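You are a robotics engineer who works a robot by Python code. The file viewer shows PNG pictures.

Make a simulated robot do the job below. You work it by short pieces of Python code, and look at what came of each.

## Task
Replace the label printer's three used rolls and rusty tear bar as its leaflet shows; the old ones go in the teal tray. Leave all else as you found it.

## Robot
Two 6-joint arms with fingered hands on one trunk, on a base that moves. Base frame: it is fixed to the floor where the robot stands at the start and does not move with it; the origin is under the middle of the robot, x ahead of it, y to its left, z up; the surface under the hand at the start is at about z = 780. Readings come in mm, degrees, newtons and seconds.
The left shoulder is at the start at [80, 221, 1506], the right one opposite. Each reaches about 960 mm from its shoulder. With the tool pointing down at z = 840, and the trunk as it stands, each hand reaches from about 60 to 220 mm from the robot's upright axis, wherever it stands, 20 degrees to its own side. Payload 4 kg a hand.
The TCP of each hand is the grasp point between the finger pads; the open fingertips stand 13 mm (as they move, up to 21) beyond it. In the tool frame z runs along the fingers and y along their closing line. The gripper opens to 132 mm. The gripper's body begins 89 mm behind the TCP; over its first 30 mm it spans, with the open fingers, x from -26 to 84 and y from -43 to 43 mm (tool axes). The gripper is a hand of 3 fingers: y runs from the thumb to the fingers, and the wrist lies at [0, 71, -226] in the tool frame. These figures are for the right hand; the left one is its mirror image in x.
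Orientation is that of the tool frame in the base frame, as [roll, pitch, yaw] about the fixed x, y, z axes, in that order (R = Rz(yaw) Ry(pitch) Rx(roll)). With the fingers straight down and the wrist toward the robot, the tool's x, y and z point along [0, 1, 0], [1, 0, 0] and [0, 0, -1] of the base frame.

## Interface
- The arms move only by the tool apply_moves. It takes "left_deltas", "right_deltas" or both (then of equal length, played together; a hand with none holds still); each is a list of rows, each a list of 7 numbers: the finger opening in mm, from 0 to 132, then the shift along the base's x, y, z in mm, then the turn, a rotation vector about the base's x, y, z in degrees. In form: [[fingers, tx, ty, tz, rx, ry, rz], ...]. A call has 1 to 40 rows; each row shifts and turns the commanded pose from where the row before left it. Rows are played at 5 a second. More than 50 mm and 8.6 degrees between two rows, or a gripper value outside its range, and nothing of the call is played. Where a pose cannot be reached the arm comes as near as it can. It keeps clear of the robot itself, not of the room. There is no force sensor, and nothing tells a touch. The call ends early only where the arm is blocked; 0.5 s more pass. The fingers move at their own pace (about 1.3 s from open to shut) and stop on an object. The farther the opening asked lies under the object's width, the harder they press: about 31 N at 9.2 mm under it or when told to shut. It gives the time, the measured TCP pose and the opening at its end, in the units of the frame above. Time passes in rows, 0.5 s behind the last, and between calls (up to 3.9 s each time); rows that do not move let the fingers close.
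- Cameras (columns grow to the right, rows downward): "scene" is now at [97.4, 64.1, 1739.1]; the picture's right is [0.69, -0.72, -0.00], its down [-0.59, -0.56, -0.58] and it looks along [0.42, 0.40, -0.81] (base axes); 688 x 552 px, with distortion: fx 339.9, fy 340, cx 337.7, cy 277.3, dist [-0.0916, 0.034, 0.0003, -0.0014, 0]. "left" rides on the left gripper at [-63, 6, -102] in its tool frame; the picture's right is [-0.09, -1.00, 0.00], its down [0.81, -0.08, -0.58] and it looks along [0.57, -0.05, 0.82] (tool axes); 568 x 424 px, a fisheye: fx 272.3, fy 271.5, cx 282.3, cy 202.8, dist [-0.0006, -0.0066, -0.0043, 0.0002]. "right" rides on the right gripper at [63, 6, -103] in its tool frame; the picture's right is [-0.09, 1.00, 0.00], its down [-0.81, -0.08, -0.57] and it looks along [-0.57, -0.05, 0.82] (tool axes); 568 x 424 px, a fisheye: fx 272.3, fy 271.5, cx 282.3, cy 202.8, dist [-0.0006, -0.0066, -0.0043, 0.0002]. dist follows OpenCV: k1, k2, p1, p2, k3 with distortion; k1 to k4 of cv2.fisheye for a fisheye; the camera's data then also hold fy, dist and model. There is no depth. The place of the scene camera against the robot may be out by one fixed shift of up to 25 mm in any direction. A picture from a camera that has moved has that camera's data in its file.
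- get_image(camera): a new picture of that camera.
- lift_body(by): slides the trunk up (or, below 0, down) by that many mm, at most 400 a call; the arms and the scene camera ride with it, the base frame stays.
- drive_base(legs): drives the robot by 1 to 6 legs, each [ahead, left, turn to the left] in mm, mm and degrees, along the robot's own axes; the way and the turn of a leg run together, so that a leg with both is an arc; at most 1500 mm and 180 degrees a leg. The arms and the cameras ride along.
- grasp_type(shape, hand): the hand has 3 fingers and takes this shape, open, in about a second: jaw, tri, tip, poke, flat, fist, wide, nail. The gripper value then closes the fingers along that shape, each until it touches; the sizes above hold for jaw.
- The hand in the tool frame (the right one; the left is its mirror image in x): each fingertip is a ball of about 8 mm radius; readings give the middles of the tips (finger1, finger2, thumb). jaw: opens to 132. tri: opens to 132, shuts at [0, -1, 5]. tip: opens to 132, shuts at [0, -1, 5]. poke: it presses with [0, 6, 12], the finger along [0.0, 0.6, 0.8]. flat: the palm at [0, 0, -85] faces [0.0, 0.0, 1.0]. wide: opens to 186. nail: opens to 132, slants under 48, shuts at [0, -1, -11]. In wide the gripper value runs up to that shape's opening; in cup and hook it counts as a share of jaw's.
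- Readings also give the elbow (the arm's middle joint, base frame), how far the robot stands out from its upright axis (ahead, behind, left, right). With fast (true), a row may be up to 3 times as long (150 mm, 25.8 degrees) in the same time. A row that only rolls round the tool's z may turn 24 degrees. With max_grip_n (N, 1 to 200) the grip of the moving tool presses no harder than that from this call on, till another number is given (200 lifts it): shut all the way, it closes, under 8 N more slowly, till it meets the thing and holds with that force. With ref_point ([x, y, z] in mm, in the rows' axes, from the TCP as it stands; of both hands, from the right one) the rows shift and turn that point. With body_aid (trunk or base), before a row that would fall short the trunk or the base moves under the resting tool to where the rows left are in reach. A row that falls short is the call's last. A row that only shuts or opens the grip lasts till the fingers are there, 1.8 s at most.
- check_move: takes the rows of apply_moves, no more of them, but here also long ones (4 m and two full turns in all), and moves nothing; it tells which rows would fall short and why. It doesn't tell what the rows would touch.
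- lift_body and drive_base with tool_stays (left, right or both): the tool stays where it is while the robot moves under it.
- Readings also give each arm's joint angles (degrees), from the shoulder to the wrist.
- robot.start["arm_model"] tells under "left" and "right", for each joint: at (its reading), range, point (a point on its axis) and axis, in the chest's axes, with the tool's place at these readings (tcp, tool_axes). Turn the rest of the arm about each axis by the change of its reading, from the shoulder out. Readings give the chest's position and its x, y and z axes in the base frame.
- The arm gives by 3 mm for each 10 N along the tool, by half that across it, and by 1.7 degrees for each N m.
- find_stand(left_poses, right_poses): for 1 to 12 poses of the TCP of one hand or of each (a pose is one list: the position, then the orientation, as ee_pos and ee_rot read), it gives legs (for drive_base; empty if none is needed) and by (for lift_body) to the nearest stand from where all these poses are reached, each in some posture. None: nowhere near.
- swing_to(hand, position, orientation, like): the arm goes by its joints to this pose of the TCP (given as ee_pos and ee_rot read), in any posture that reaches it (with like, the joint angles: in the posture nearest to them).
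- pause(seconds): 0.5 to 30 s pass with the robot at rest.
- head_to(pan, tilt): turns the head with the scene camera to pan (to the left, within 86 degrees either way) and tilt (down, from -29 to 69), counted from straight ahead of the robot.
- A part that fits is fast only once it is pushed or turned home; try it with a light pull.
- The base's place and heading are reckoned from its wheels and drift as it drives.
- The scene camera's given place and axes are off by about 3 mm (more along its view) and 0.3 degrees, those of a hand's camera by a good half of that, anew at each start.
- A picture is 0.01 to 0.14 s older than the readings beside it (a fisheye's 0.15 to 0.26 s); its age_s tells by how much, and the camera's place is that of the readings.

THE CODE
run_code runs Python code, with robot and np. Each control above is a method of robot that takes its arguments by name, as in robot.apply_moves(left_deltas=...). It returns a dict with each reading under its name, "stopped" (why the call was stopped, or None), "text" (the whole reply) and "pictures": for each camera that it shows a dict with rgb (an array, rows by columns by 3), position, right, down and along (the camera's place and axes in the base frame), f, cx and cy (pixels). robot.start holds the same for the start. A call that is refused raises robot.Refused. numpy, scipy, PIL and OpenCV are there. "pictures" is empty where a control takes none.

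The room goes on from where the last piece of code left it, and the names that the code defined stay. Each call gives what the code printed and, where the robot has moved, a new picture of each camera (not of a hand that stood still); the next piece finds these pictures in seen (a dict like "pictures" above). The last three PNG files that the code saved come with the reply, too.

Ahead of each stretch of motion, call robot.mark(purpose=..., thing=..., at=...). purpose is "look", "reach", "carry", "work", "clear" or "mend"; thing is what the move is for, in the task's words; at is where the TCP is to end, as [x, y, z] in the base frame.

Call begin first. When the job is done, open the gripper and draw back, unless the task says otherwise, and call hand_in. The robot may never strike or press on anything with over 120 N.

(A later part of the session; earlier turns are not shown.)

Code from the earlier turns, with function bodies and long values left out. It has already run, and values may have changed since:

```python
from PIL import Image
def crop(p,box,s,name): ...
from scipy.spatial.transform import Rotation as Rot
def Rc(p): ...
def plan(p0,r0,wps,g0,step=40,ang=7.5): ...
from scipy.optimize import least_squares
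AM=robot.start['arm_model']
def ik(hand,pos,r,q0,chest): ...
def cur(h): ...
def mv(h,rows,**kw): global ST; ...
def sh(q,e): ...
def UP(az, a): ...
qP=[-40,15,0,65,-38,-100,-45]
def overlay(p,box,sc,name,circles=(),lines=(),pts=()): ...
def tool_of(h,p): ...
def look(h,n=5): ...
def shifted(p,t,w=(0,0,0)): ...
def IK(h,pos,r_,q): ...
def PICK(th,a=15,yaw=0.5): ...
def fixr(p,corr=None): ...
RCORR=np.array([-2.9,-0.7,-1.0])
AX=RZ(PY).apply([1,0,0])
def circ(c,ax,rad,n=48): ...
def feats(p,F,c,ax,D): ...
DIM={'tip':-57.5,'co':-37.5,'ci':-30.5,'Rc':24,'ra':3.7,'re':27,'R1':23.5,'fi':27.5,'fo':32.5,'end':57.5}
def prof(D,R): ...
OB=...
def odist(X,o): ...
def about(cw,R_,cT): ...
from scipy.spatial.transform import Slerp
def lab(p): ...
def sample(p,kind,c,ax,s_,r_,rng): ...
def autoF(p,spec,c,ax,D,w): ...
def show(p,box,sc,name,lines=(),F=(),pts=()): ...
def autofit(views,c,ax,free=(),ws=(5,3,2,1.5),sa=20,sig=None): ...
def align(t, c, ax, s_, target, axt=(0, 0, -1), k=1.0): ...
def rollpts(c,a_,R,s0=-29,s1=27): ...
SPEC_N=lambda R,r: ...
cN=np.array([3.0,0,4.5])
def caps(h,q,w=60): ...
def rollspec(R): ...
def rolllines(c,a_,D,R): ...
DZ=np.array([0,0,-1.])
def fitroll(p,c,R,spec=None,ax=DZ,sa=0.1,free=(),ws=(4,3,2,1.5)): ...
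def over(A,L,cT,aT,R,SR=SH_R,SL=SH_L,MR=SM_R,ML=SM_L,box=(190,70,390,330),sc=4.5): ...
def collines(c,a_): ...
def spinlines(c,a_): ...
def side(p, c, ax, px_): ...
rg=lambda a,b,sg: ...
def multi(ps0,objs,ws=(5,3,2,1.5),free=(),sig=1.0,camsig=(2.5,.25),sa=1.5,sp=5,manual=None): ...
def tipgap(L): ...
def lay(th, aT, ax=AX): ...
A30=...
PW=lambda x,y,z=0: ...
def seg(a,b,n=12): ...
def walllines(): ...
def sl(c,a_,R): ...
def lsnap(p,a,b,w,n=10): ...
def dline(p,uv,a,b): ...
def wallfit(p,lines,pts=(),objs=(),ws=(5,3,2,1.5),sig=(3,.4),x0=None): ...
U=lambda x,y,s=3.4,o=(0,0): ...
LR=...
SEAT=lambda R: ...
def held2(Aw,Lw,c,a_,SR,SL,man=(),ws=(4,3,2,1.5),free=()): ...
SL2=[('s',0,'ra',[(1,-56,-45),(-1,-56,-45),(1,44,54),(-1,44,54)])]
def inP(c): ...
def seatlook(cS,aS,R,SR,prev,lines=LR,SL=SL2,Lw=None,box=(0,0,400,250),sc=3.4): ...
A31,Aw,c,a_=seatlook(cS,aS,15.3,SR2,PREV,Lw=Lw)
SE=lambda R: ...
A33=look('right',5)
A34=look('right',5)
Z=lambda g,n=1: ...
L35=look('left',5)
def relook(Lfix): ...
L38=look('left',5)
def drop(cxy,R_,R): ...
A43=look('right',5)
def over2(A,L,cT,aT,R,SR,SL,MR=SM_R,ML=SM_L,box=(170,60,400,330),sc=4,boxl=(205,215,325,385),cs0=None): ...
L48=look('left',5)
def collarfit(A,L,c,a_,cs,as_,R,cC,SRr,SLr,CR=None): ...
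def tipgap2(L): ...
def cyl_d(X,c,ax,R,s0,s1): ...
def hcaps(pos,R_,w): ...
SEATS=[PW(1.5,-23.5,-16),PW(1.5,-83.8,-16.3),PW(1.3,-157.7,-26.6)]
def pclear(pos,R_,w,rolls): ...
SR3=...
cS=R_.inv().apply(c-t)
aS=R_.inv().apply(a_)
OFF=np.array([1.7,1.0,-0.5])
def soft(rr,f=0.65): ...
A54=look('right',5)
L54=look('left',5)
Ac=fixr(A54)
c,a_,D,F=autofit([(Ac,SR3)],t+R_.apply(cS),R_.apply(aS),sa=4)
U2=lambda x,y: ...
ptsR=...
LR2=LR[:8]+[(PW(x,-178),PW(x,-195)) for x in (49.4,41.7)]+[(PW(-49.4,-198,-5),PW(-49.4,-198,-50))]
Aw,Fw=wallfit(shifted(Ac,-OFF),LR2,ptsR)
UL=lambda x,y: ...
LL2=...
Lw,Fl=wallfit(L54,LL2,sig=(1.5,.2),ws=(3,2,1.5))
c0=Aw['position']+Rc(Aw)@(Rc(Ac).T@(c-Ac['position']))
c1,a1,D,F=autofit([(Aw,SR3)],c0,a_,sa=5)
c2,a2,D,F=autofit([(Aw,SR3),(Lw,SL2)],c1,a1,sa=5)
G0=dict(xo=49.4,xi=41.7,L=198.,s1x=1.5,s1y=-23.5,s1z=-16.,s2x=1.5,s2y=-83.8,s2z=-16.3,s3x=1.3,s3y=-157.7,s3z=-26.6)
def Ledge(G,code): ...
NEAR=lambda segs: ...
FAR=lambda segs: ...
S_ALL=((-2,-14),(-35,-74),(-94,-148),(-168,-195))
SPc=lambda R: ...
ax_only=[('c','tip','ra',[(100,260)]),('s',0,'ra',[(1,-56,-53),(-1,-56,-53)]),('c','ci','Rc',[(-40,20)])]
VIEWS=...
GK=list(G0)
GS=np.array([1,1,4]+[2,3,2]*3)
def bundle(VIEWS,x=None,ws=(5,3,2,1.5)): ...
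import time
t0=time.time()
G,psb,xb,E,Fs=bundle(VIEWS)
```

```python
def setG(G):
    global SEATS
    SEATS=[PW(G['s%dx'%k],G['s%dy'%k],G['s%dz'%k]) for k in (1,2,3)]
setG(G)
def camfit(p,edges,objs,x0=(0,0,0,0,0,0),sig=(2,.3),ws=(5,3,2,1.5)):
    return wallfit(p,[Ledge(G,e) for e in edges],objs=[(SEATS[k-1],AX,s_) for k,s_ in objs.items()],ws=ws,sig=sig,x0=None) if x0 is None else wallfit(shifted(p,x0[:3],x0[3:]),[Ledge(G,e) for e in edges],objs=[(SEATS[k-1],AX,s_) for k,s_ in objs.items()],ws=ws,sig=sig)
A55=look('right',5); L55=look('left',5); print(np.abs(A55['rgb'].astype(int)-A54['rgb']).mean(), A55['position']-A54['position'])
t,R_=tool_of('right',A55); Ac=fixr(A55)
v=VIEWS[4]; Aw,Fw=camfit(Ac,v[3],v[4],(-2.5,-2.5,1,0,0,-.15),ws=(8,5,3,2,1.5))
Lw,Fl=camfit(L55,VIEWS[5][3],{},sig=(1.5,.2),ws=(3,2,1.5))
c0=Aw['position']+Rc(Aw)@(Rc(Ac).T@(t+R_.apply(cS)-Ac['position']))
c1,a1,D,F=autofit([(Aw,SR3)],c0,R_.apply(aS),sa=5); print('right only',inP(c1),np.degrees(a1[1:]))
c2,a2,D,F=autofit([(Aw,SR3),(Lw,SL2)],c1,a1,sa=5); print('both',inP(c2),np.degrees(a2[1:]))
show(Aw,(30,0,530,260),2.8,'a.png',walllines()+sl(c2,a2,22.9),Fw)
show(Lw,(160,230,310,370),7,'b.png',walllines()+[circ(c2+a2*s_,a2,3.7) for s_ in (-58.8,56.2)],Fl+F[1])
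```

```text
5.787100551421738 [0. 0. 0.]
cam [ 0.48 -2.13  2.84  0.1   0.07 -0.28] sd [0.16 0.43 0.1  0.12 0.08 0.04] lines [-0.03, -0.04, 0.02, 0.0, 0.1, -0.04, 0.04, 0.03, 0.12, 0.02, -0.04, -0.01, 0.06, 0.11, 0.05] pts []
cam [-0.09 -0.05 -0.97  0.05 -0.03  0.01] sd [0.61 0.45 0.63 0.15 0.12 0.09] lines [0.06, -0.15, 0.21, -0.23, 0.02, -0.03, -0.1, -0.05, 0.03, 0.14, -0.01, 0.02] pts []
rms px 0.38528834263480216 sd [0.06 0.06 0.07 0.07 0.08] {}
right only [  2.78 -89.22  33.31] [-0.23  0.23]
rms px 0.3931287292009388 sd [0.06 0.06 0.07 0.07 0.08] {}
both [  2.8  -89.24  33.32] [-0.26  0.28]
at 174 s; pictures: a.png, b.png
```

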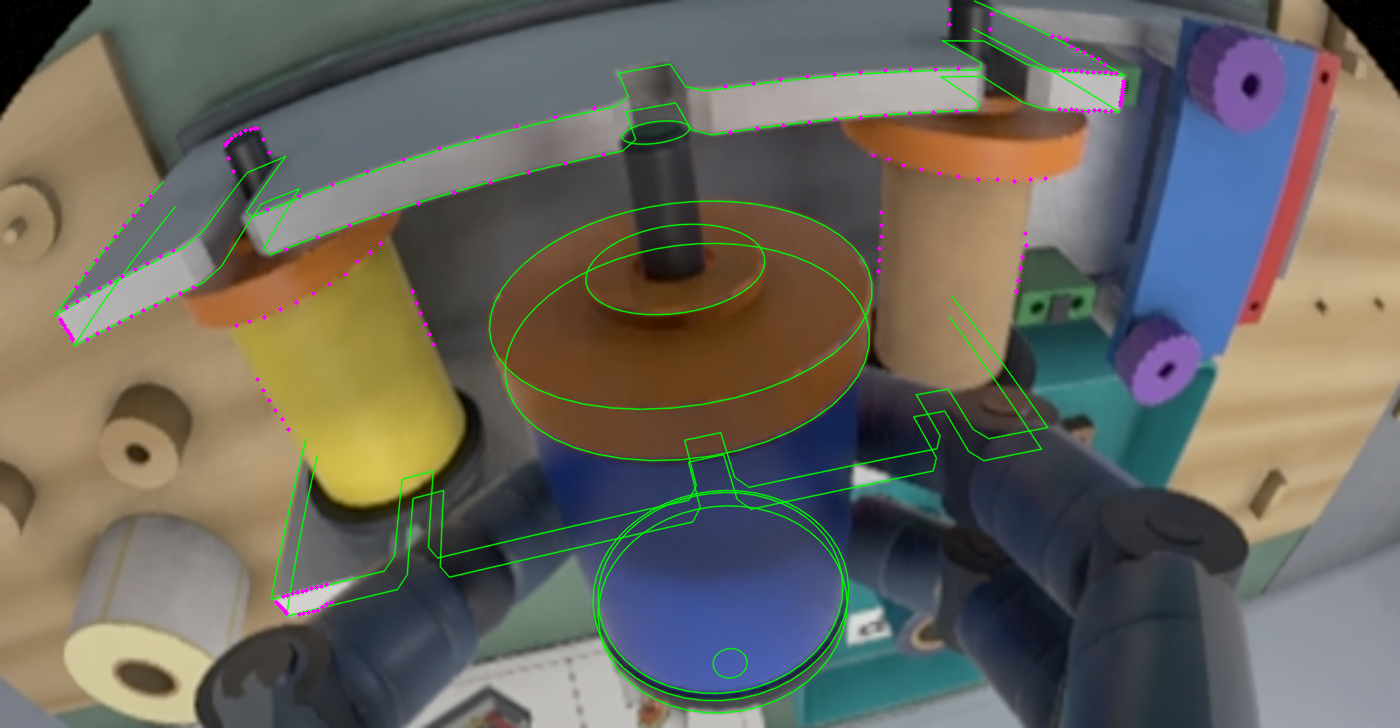

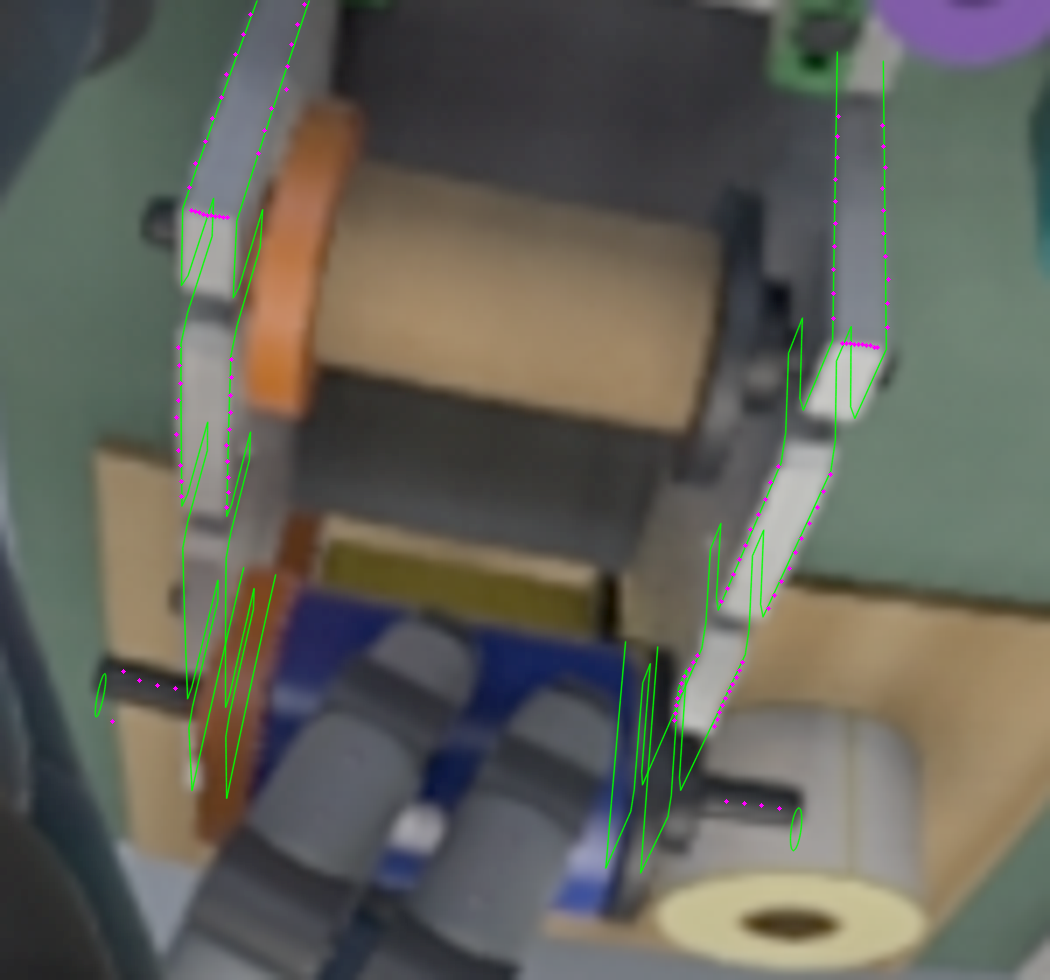

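```python
print(A55['age_s'],L55['age_s'])
ST=robot.pause(seconds=0.5); print(ST['t'],ST['right_ee_pos'],ST['right_ee_rot'])
def slotlook(cS,aS,R,SR,edges,objs,ledges,x0=(-2.5,-2,0,0,0,-.15),box=(30,0,530,260),sc=2.8,boxl=(160,230,310,370),SL=SL2):
    A=look('right',5); L=look('left',5); DIM['Rn']=R; t,R_=tool_of('right',A); Ac=fixr(A)
    Aw,Fw=camfit(Ac,edges,objs,x0,ws=(8,5,3,2,1.5))
    Lw,Fl=camfit(L,ledges,{},sig=(1.5,.2),ws=(3,2,1.5))
    c0=Aw['position']+Rc(Aw)@(Rc(Ac).T@(t+R_.apply(cS)-Ac['position']))
    c1,a1,D,F=autofit([(Aw,SR)],c0,R_.apply(aS),sa=5); print('right only',inP(c1),np.degrees(a1[1:])-[.6,0])
    c2,a2,D,F=autofit([(Aw,SR),(Lw,SL)],c1,a1,sa=5); print('both',inP(c2),np.degrees(a2[1:])-[.6,0])
    show(Aw,box,sc,'a.png',walllines()+sl(c2,a2,R),Fw+F[0])
    show(Lw,boxl,7,'b.png',[circ(c2+a2*s_,a2,3.7) for s_ in (-58.8,56.2)],Fl+F[1])
    tm,_=tool_of('right',shifted(Aw,-R_.apply(RCORR)))
    return A,L,tm,c2,a2
A56,L56,tm,c2,a2=slotlook(cS,aS,22.9,SR3,v[3],v[4],VIEWS[5][3])
```

```text
0.242 0.177
175.0 [579.3, 213.0, 911.8] [170.1, 18.1, 176.9]
cam [-1.29  1.3  -1.74 -0.19 -0.08 -0.14] sd [0.17 0.43 0.1  0.12 0.08 0.05] lines [-0.04, -0.0, 0.11, -0.01, 0.12, -0.05, 0.05, 0.03, 0.2, 0.1, -0.08, 0.06, 0.13, 0.2, -0.09] pts []
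cam [-0.42 -0.03 -1.02 -0.02 -0.08  0.06] sd [0.63 0.45 0.61 0.15 0.12 0.09] lines [0.06, -0.19, 0.13, -0.12, 0.01, -0.06, -0.2, -0.15, 0.09, 0.42, 0.0, 0.01] pts []
rms px 0.4748917397206371 sd [0.07 0.06 0.07 0.07 0.08] {}
right only [  1.03 -85.43  27.56] [-0.57  0.39]
rms px 0.4444776880165182 sd [0.06 0.06 0.06 0.06 0.08] {}
both [  1.   -85.43  27.59] [-0.57  0.38]
at 175 s; pictures: scene, a.png, b.png
```

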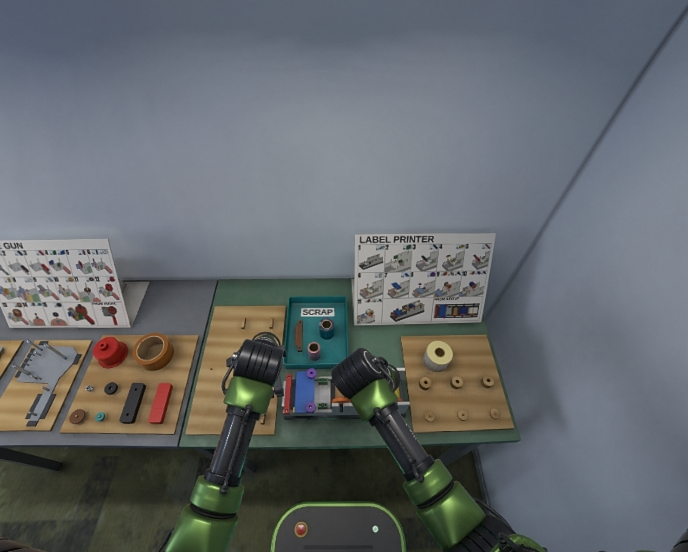

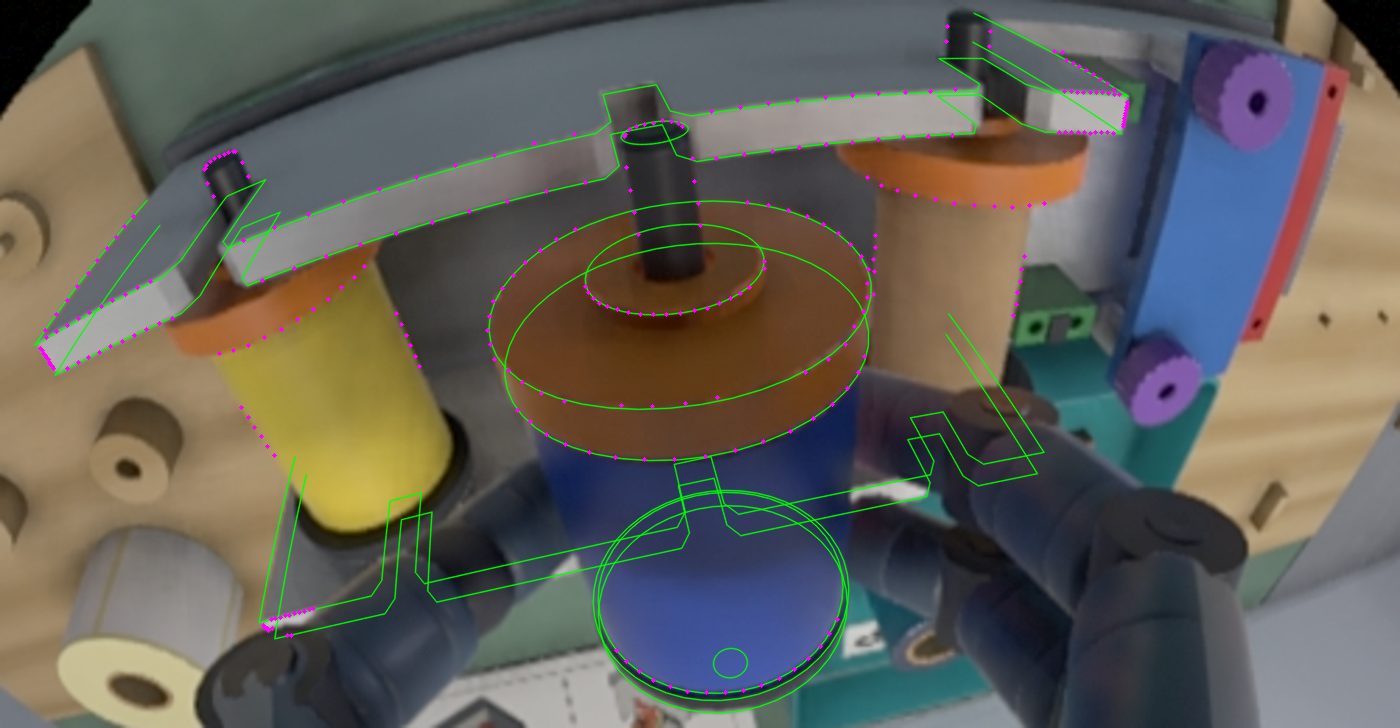

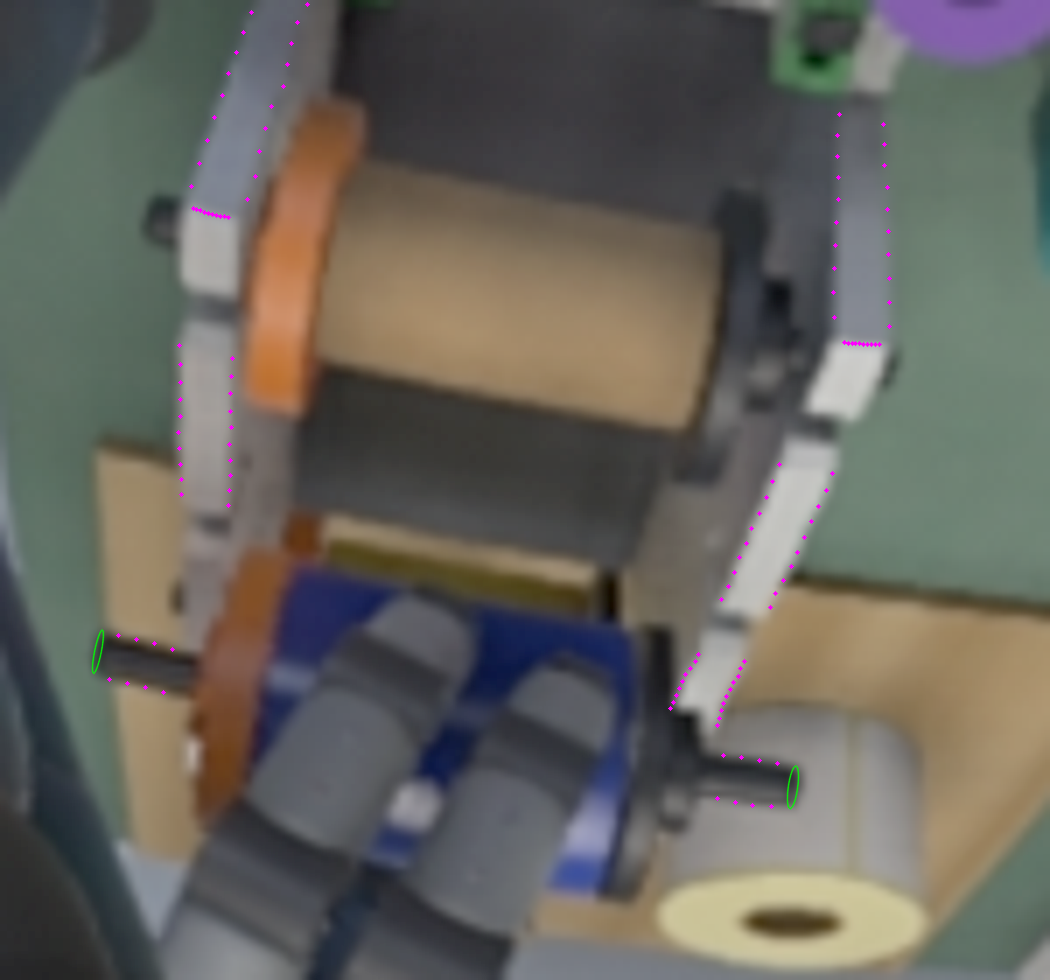

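```python
d,rv=align(tm,c2,a2,0,PW(1.1,-84.6,13.0),AX); print(d,rv)
p,r=cur('right')
robot.mark(purpose='carry',thing='spindle with the new blue ribbon, into the second slot',at=[float(x) for x in p+d+[0,0,-30]])
mv('right',[[30,*map(float,d*.55),*map(float,rv*.6)],[30,*map(float,d*.45),*map(float,rv*.4)]])
ST=robot.pause(seconds=0.5)
E2=NEAR(S_ALL)+[('x','n',0),('x','n',-198),('v','no',-198,50),('v','no',0,25)]
LE2=[('v',n,0,45) for n in ('no','ni','fi','fo')]+NEAR(((-32,-60),))+FAR(((-32,-74),))+[('x','n',0),('x','f',0)]
A57,L57,tm,c2,a2=slotlook(cS,aS,22.9,SR3,E2,{1:SPc(15.3),3:SPc(19.5)},LE2,x0=(-3,-1,-1,0,0,-.2))
```

```text
[  0.11   0.84 -14.59] [-0.    0.38  0.57]
right t 176.0 [580.1, 215.2, 897.8] [170.6, 18.0, 177.5] w 40.5 q [-32.1, -3.1, 0.0, 98.0, -35.2, -97.8, -54.7]
cam [-0.17 -1.14  0.05 -0.13 -0.13 -0.07] sd [0.21 0.44 0.11 0.12 0.12 0.05] lines [-0.07, -0.04, 0.16, -0.03, 0.09, 0.01, 0.04, 0.07, -0.11, 0.09, 0.21, -0.14] pts []
cam [-0.17 -0.21 -0.89  0.05 -0.03  0.05] sd [0.7  0.49 0.63 0.16 0.12 0.11] lines [0.03, -0.06, 0.13, -0.16, 0.07, -0.05, -0.11, 0.1, 0.0, -0.0] pts []
rms px 0.4096703038267549 sd [0.06 0.06 0.07 0.07 0.08] {}
right only [  1.04 -85.08  13.21] [-0.08  0.15]
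rms px 0.38460096038055924 sd [0.06 0.05 0.06 0.06 0.08] {}
both [  1.03 -85.09  13.22] [-0.09  0.16]
at 176 s; pictures: scene, right, a.png, b.png
```

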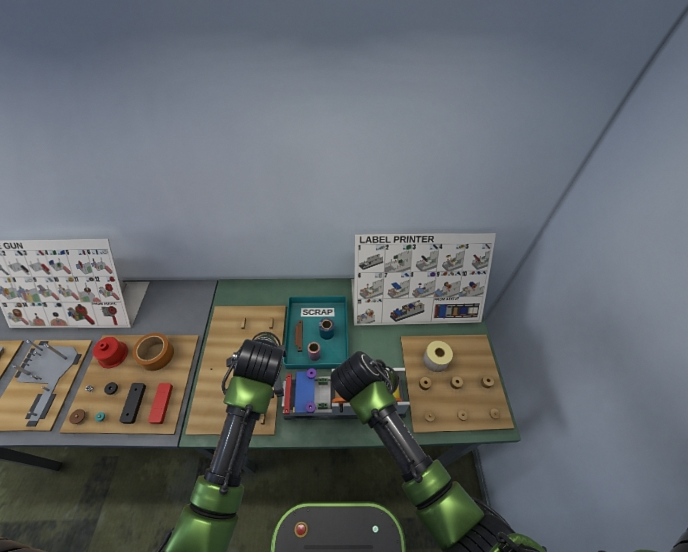

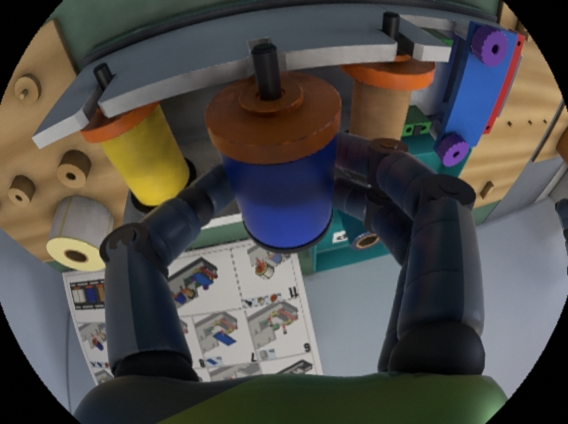

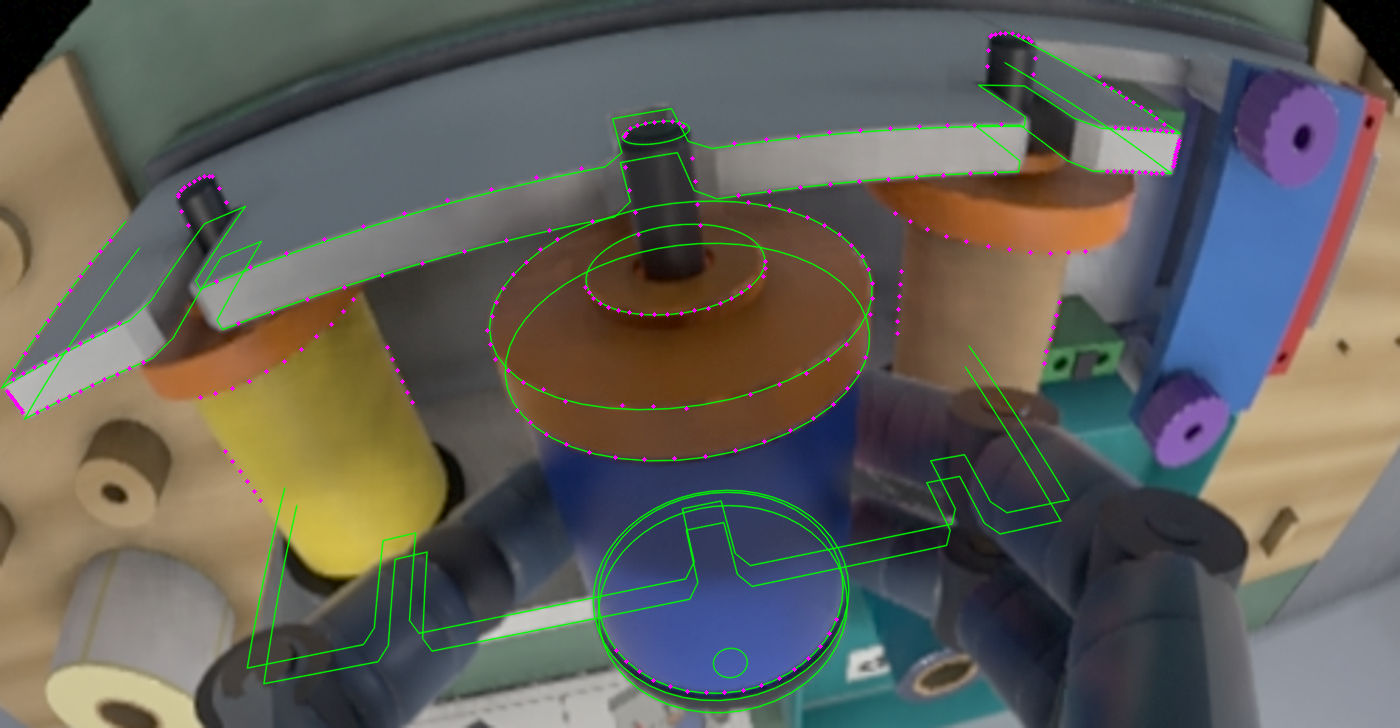

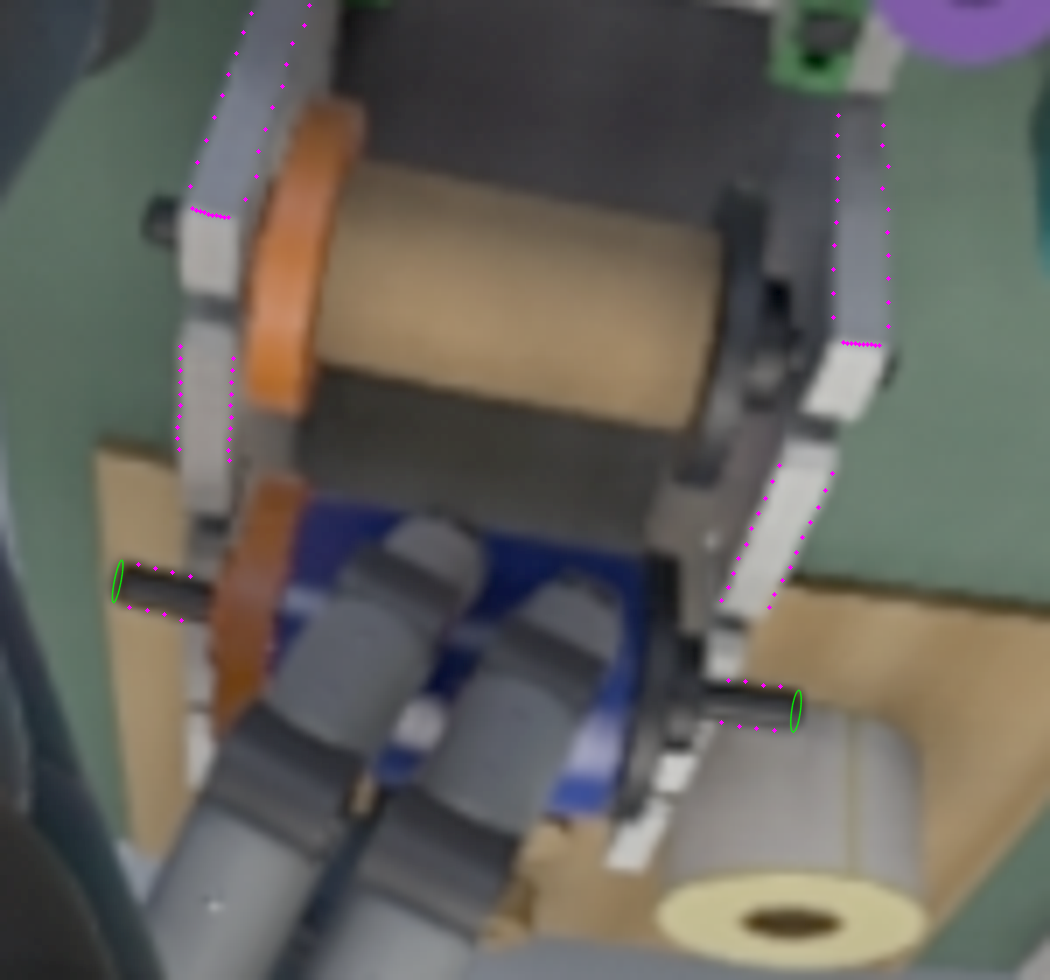

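```python
mv('right',[[30,0.1,0.3,-4,0,0,0]]+[[30,0,0,-z,0,0,0] for z in (7,8,7,4)])
ST=robot.pause(seconds=0.5)
A58=look('right',5); t,R_=tool_of('right',A58); Ac=fixr(A58)
Aw,Fw=camfit(Ac,NEAR(S_ALL[:3])+[('x','n',0),('v','no',0,25)],{1:ax_only,3:ax_only},(-3,-1.5,-1,0,0,-.2),ws=(6,4,2,1.5))
c0=Aw['position']+Rc(Aw)@(Rc(Ac).T@(t+R_.apply(cS)-Ac['position']))
SRs=[('c','co','Rc',[(-60,60)]),('c','ci','Rc',[(-65,65)]),('c','tip','ra',[(100,260)]),('s',0,'ra',[(1,-56,-52),(-1,-56,-52)]),('c','bot','Rn',[(-60,60)])]
c1,a1,D,F=autofit([(Aw,SRs)],c0,R_.apply(aS),sa=2); print(inP(c1),np.degrees(a1[1:])-[.6,0]); OFF=t+R_.apply(cS)-c1; print('OFF',OFF)
show(Aw,(0,0,560,280),2.5,'a.png',walllines()+sl(c1,a1,22.9),Fw+F[0])
for th in (-16,-10,-5,0,5):
    Rp=PICK(th,15,0.6); tg=about(SEATS[2],Rp,cN); q,e=IK('right',tg,Rp,qP); print(th,sh(q,e),pclear(tg,Rp,52,{0:15.3,1:22.9})[:2])
```

```text
right t 177.9 [578.6, 215.8, 867.5] [170.6, 18.1, 177.5] w 40.5 q [-32.2, -2.7, 0.0, 92.6, -34.9, -93.7, -51.7]
cam [ 0.   -1.36 -0.83  0.19  0.09  0.11] sd [0.24 0.4  0.14 0.13 0.17 0.08] lines [0.04, -0.04, 0.07, -0.01, -0.04, -0.02, -0.04, -0.13] pts []
rms px 0.4770351021486161 sd [0.1  0.07 0.08 0.08 0.09] {}
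[  1.26 -84.56 -17.13] [ 0.19 -0.16]
OFF [3.14 2.38 2.45]
-16 [-34, 2, 0, 80, -55, -102, -56] [(-12.6, 'f1m', 'roll2'), (-11.1, 'f2m', 'roll2')]
-10 [-31, 0, 0, 85, -50, -99, -57] [(-8.2, 'f1m', 'roll2'), (-6.7, 'f2m', 'roll2')]
-5 [-29, -2, 0, 88, -46, -96, -58] [(-5.1, 'f1m', 'roll2'), (-3.4, 'f2m', 'roll2')]
0 [-26, -4, 0, 91, -42, -94, -60] [(-2.3, 'f1m', 'roll2'), (0.0, 'f1a', 'roll2')]
5 [-23, -5, 0, 93, -38, -91, -61] [(1.0, 'f1m', 'roll2'), (3.3, 'f1a', 'roll2')]
at 178 s; pictures: scene, right, a.png
```

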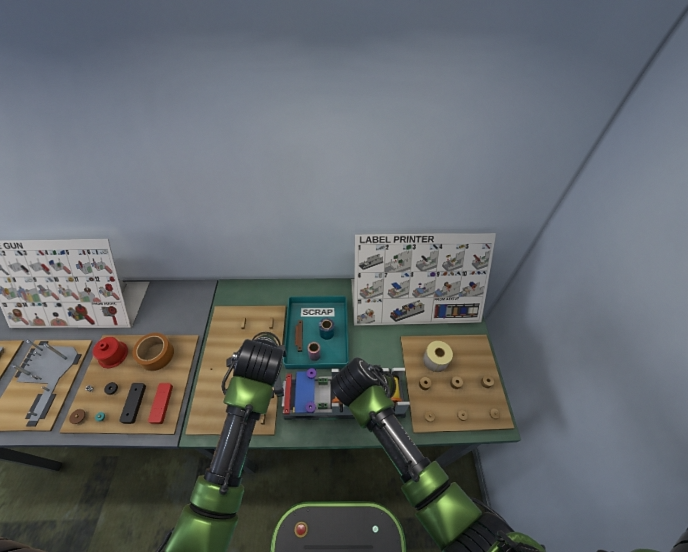

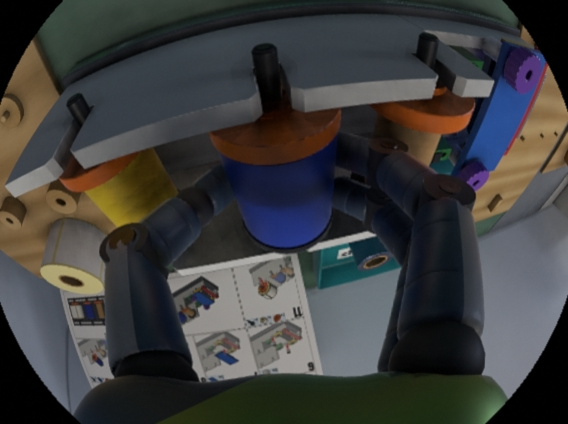

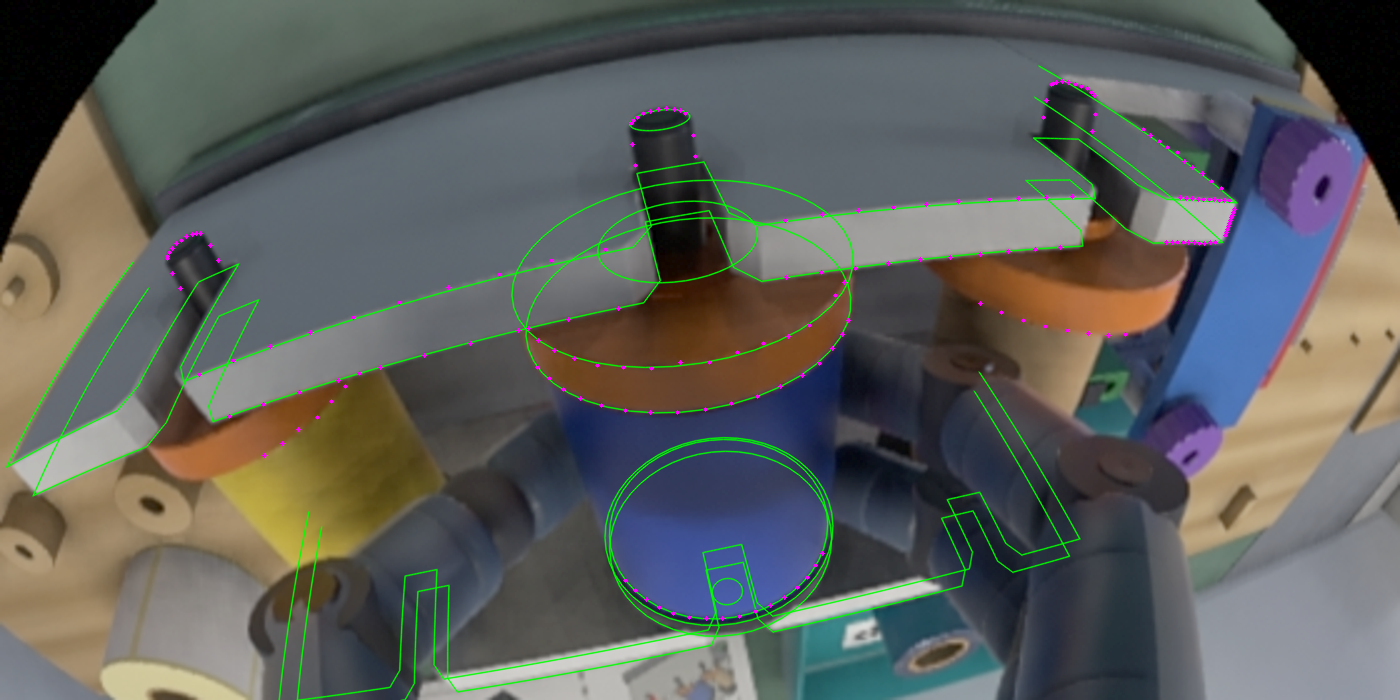

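```python
for th in (10,15,20,25):
    Rp=PICK(th,15,0.6); tg=about(SEATS[2],Rp,cN); q,e=IK('right',tg,Rp,qP); print(th,sh(q,e),pclear(tg,Rp,52,{0:15.3,1:22.9})[:2])
DIM['Rn']=37.5; spec=[('c','top','Rn',[(-170,170)]),('c','top','Rb',[(-170,170)]),('s',0,'Rn',[(1,-22,20),(-1,-22,20)]),('c','bot','Rn',[(-50,50)])]
for nm,P_ in (('L38',L38),('L48',L48),('L35',L35)):
    c,a_,D,F=autofit([(P_,spec)],[688,-10,812],DZ,sa=0.1,free=('Rn',),ws=(6,4,2,1.5)); print(nm,c)
show(P_,(290,210,390,320),7,'b.png',rolllines(c,a_,D,D['Rn']),F[0])
c,a_,D,F=autofit([(fixr(A43),spec)],[690,-10,812],DZ,sa=0.1,free=('Rn',),ws=(6,4,2,1.5)); print(c)
show(fixr(A43),(30,50,170,190),6,'a.png',rolllines(c,a_,D,D['Rn']),F[0])
print(AM['right']['range'] if 'range' in AM['right'] else AM['right'].keys())
```

```text
10 [-20, -6, 0, 95, -33, -88, -63] [(4.8, 'f1m', 'roll2'), (6.1, 'f1a', 'roll2')]
15 [-16, -7, 0, 96, -28, -85, -66] [(8.5, 'f1a', 'roll2'), (8.8, 'f1m', 'roll2')]
20 [-13, -8, 0, 97, -23, -83, -68] [(10.3, 'f1a', 'roll2'), (12.9, 'f1m', 'roll2')]
25 [-9, -8, 0, 97, -18, -80, -71] [(11.6, 'f1a', 'roll2'), (14.9, 'f2a', 'roll2')]
rms px 0.35134500538844066 sd [0.17 0.38 0.66 0.18 0.09] {'Rn': np.float64(37.21)}
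L38 [686.83 -10.39 814.66]
rms px 0.3223615959508041 sd [0.18 0.42 0.74 0.09 0.09] {'Rn': np.float64(37.47)}
L48 [687.56 -11.48 814.61]
rms px 0.34036883008339963 sd [0.07 1.12 0.87 0.1  0.17] {'Rn': np.float64(37.38)}
L35 [687.49 -12.76 813.32]
rms px 0.31058954576251113 sd [0.83 0.54 0.28 0.13 0.08] {'Rn': np.float64(37.74)}
[689.35  -9.64 810.07]
[[-107.0, 107.0], [-66.0, 124.0], [0.0, 0.0], [2.0, 147.0], [-164.0, 164.0], [-115.0, 115.0], [-172.0, 172.0]]
at 178 s; pictures: b.png, a.png
```

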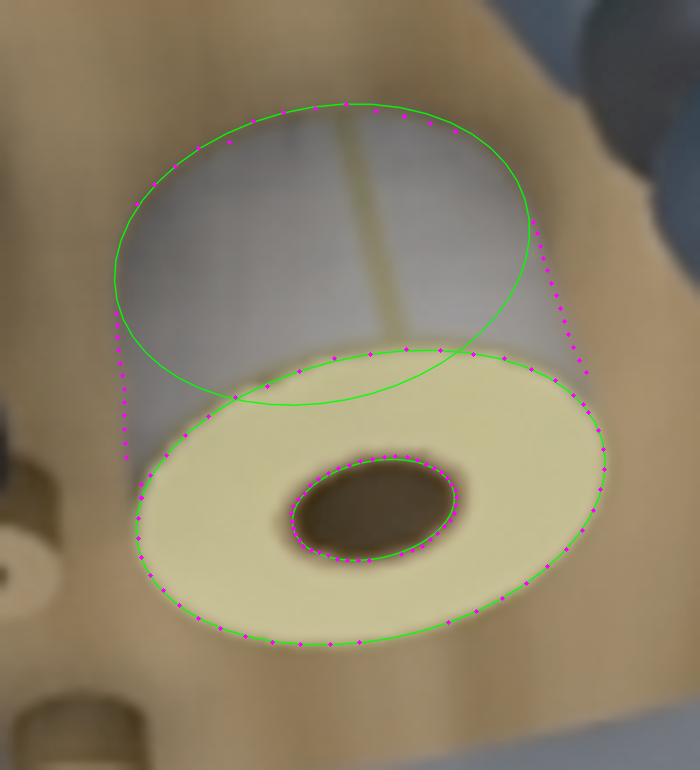

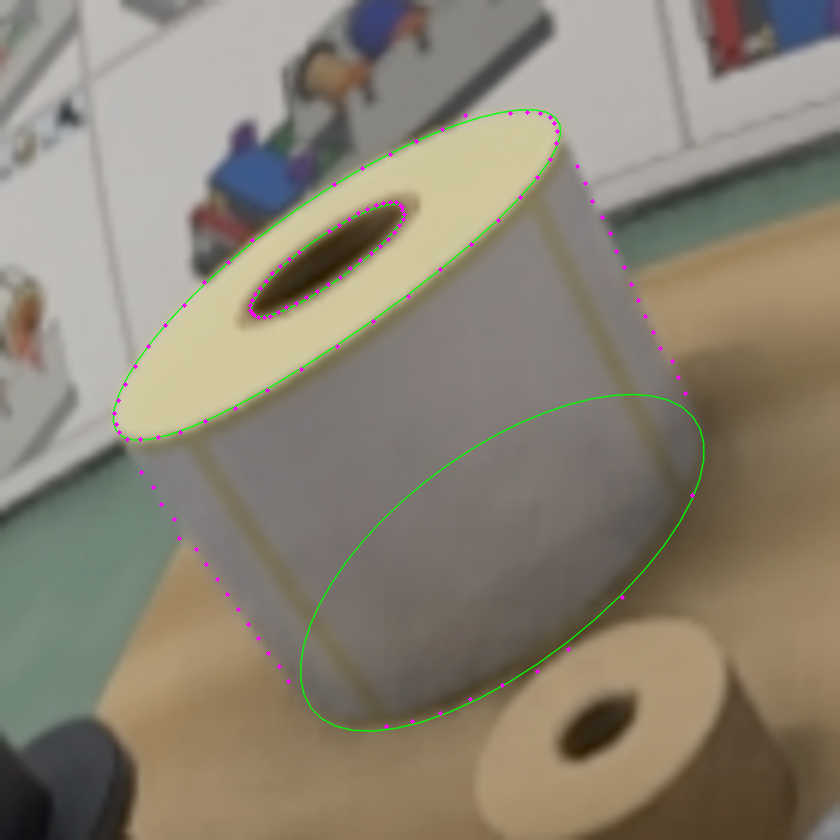

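```python
OB.update({'spindle':('c',[615,35],5,906),'mand':('c',[615,35],12,878),'flange':('c',[615,35],24,820)}); OB['label']=('c',[689.5,-10],37.5,843)
cL=np.array([689.5,-10,812.5]); ch0=tuple(ST['chest position'])
def envT(pos,R_,w,skip=()):
    out=[]; C=hcaps(pos,R_,w); T=lambda x,y,z: np.array(pos)+R_.apply([x,y,z]); C['link']=(T(0,71,-226),T(0,10,-150),42); C['wrist']=(T(0,71,-226),T(0,71,-226),62)
    for k,(a,b,r_) in C.items():
        X=a+(b-a)*np.linspace(0,1,7)[:,None]
        for n_,o_ in OB.items():
            if n_ not in skip: out.append((round(float(odist(X,o_).min()-r_)),k,n_))
    return sorted(out)[:2]
for az in (30,35,40,45,50,60):
  for a in (20,26):
    R_=UP(az,a); tg=about(cL+[0,0,3],R_,[0,0,4.5]); s=''
    for dz in (0,-50,-100):
        q,e=ik('right',tg,R_,[30,20,0,40,60,-90,-20],(ch0[0],ch0[1],ch0[2]+dz)); s+=' | %d %s'%(dz,sh(q,e))
    print(az,a,envT(tg,R_,90,('label',)),s)
print('placement')
for a in (14,20,26,32):
  for th in (25,35,45):
    Rp=PICK(th,a,0.6); tg=about(SEATS[2],Rp,[0,0,4.5]); q,e=IK('right',tg,Rp,qP); print(a,th,sh(q,e),pclear(tg,Rp,73,{0:15.3,1:22.9})[:2],pclear(tg,Rp,83,{0:15.3,1:22.9})[:2])
```

```text
30 20 [(-6, 'thm', 'flange'), (-4, 'tha', 'flange')]  | 0 [35, 28, 0, 12, 67, -87, -38] ERR 15 | -50 [35, 17, 0, 41, 68, -96, -23] | -100 [35, 10, 0, 60, 69, -100, -11]
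30 26 [(-4, 'thm', 'mand'), (-3, 'thb', 'mand')]  | 0 [34, 29, 0, 12, 64, -86, -33] ERR 2 | -50 [34, 14, 0, 49, 65, -96, -13] | -100 [34, 9, 0, 66, 66, -100, -3]
35 20 [(-6, 'thm', 'flange'), (-5, 'tha', 'flange')]  | 0 [35, 29, 0, 12, 63, -90, -38] ERR 24 | -50 [36, 22, 0, 32, 64, -98, -27] | -100 [36, 14, 0, 55, 67, -104, -14]
35 26 [(-4, 'thm', 'flange'), (-3, 'tha', 'flange')]  | 0 [34, 31, 0, 12, 60, -88, -33] ERR 11 | -50 [34, 18, 0, 43, 62, -99, -17] | -100 [34, 13, 0, 61, 64, -104, -6]
40 20 [(-6, 'thm', 'flange'), (-5, 'tha', 'flange')]  | 0 [35, 31, 0, 12, 60, -92, -38] ERR 33 | -50 [35, 33, 0, 12, 60, -97, -37] ERR 1 | -100 [35, 18, 0, 49, 64, -108, -18]
40 26 [(-4, 'thm', 'flange'), (-3, 'tha', 'flange')]  | 0 [34, 32, 0, 12, 57, -91, -34] ERR 20 | -50 [34, 23, 0, 35, 58, -101, -22] | -100 [34, 16, 0, 56, 61, -108, -10]
45 20 [(-6, 'thm', 'flange'), (-5, 'tha', 'flange')]  | 0 [35, 32, 0, 12, 56, -94, -39] ERR 42 | -50 [35, 34, 0, 12, 56, -99, -38] ERR 11 | -100 [35, 23, 0, 41, 61, -110, -22]
45 26 [(-4, 'thm', 'flange'), (-3, 'tha', 'flange')]  | 0 [34, 33, 0, 12, 53, -93, -34] ERR 29 | -50 [34, 32, 0, 20, 54, -101, -30] | -100 [34, 20, 0, 50, 58, -111, -14]
50 20 [(-4, 'thm', 'flange'), (-3, 'tha', 'flange')]  | 0 [34, 33, 0, 12, 53, -97, -39] ERR 51 | -50 [35, 35, 0, 12, 53, -102, -38] ERR 21 | -100 [35, 29, 0, 31, 56, -112, -28]
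50 26 [(-3, 'tha', 'flange'), (-3, 'thm', 'flange')]  | 0 [33, 34, 0, 12, 50, -95, -35] ERR 39 | -50 [34, 36, 0, 12, 50, -100, -34] ERR 9 | -100 [34, 25, 0, 43, 55, -113, -19]
60 20 [(1, 'tha', 'flange'), (4, 'thm', 'flange')]  | 0 [33, 35, 0, 12, 46, -101, -41] ERR 70 | -50 [33, 37, 0, 12, 46, -106, -41] ERR 41 | -100 [33, 40, 0, 12, 47, -111, -39] ERR 13
60 26 [(1, 'tha', 'flange'), (4, 'thm', 'flange')]  | 0 [32, 36, 0, 12, 43, -99, -38] ERR 57 | -50 [32, 38, 0, 12, 44, -104, -37] ERR 28 | -100 [32, 41, 0, 12, 45, -110, -36]
placement
14 25 [-9, -8, 0, 97, -17, -81, -72] [(2.4, 'f1a', 'roll2'), (6.2, 'f2a', 'roll2')] [(-1.5, 'f1a', 'roll2'), (2.7, 'f2a', 'roll2')]
14 35 [-2, -9, 0, 96, -6, -77, -79] [(7.7, 'f1a', 'roll2'), (12.6, 'f2a', 'roll2')] [(5.1, 'f1a', 'roll2'), (10.3, 'f2a', 'roll2')]
14 45 [4, -8, 0, 93, 5, -75, -86] [(14.4, 'f1a', 'roll2'), (19.9, 'f2a', 'roll2')] [(13.0, 'f1a', 'roll2'), (18.7, 'f2a', 'roll2')]
20 25 [-11, -11, 0, 99, -19, -76, -66] [(1.7, 'f1a', 'roll2'), (7.0, 'f2a', 'roll2')] [(-2.3, 'f1a', 'roll2'), (3.7, 'f2a', 'roll2')]
20 35 [-3, -12, 0, 98, -8, -72, -74] [(6.7, 'f1a', 'roll2'), (13.6, 'f2a', 'roll2')] [(4.0, 'f1a', 'roll2'), (11.4, 'f2a', 'roll2')]
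20 45 [4, -11, 0, 95, 4, -69, -82] [(13.3, 'f1a', 'roll2'), (19.8, 'f1a', 'disc2')] [(11.9, 'f1a', 'roll2'), (18.9, 'f1a', 'disc2')]
26 25 [-12, -14, 0, 100, -22, -71, -60] [(1.1, 'f1a', 'roll2'), (7.8, 'f2a', 'roll2')] [(-3.0, 'f1a', 'roll2'), (4.6, 'f2a', 'roll2')]
26 35 [-5, -15, 0, 99, -10, -66, -67] [(5.7, 'f1a', 'roll2'), (14.7, 'f2a', 'roll2')] [(3.0, 'f1a', 'roll2'), (12.5, 'f2a', 'roll2')]
26 45 [3, -14, 0, 97, 3, -63, -77] [(12.2, 'f1a', 'roll2'), (19.4, 'f1a', 'disc2')] [(10.7, 'f1a', 'roll2'), (18.5, 'f1a', 'disc2')]
32 25 [-14, -17, 0, 100, -26, -66, -52] [(0.5, 'f1a', 'roll2'), (7.7, 'f1m', 'roll2')] [(-3.7, 'f1a', 'roll2'), (5.4, 'f2a', 'roll2')]
32 35 [-6, -18, 0, 100, -13, -60, -60] [(4.9, 'f1a', 'roll2'), (14.7, 'f1a', 'disc2')] [(2.1, 'f1a', 'roll2'), (13.4, 'f1a', 'disc2')]
32 45 [1, -17, 0, 98, 1, -57, -70] [(11.1, 'f1a', 'roll2'), (18.4, 'f1m', 'wall')] [(9.7, 'f1a', 'roll2'), (18.2, 'f1a', 'disc2')]
at 178 s; pictures: none, as the robot has not moved
```

```python
for k in ('spindle','mand','flange'): OB.pop(k,None)
t,R_=cur('right'); OFF=np.array([2.8,1.8,1.8]); Rp3=PICK(15,15,0.6); tg=about(SEATS[2]+OFF,Rp3,[2.5,0,4.0]); print(tg)
mid=Slerp([0,1],Rot.concatenate([R_,Rp3])); up=-Rp3.apply([0,0,1.]); up[0]=0; up/=up[2]
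w1=[(t+[0,-2,14],R_,50),(t+[0,-6,34],R_,50)]
w2=[(t+[0,-20,45],mid(.3),52),(t+[0,-50,45],mid(.7),52),(tg+up*40,Rp3,52),(tg+up*20,Rp3,52),(tg+up*6,Rp3,52),(tg,Rp3,52)]
for w in w1+w2: print(np.round(w[0]),pclear(w[0]-OFF,w[1],w[2],{0:15.3,1:22.9,2:19.5})[:2])
```

```text
[580.22 139.47 859.83]
[578. 214. 881.] [(2.0, 'tha', 'roll2'), (5.2, 'f1a', 'roll2')]
[578. 210. 901.] [(13.8, 'f1a', 'roll2'), (14.1, 'tha', 'roll2')]
[578. 196. 912.] [(18.1, 'f1a', 'roll2'), (23.6, 'tha', 'roll3')]
[578. 166. 912.] [(17.5, 'tha', 'roll3'), (19.1, 'f1a', 'roll2')]
[580. 129. 900.] [(24.1, 'f1a', 'roll3'), (25.8, 'tha', 'roll3')]
[580. 134. 880.] [(11.1, 'f1a', 'roll3'), (11.9, 'tha', 'roll3')]
[580. 138. 866.] [(6.6, 'tha', 'roll3'), (6.9, 'f1a', 'roll3')]
[580. 139. 860.] [(6.0, 'tha', 'roll3'), (6.9, 'f1a', 'roll3')]
at 178 s; pictures: none, as the robot has not moved
```

```python
robot.mark(purpose='clear',thing='new blue ribbon roll, seated in the second slot',at=[float(x) for x in w1[-1][0]])
mv('right',Z(50,2)+plan(t,R_,w1,50))
robot.mark(purpose='reach',thing='used yellow roll in the third slot',at=[float(x) for x in tg])
mv('right',plan(w1[-1][0],R_,w2,50))
ST=robot.pause(seconds=0.5)
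A59=look('right',5); t,R_=tool_of('right',A59); DIM['Rn']=19.5
c,a_,D,F=autofit([(fixr(A59),[('c','co','Rc',[(-50,50)])]+SE('Rn')+[('c','bot','Rn',[(-60,60)])])],SEATS[2]+OFF,AX,sa=2); print(t,c,a_,'in tool',R_.inv().apply(c-t))
show(fixr(A59),(100,0,560,280),3,'a.png',sl(c,a_,19.5),F[0])
L59=look('left',4); crop(L59,(160,230,310,370),6,'b.png')
```

```text
right t 180.3 [579.7, 210.0, 899.0] [170.5, 18.1, 177.5] w 50.2 q [-31.4, -3.4, 0.0, 98.7, -35.2, -97.7, -55.5]
right t 182.1 [580.2, 138.6, 860.3] [164.3, 14.0, 176.9] w 52.7 q [-15.7, -6.9, 0.0, 96.7, -27.6, -85.4, -67.1]
rms px 0.43739116824279023 sd [0.1  0.05 0.09 0.1  0.1 ] {}
[581.19 138.19 860.55] [579.68 141.01 854.22] [ 1.    0.01 -0.01] in tool [3.16 1.08 6.26]
at 183 s; pictures: scene, right, a.png, b.png
```

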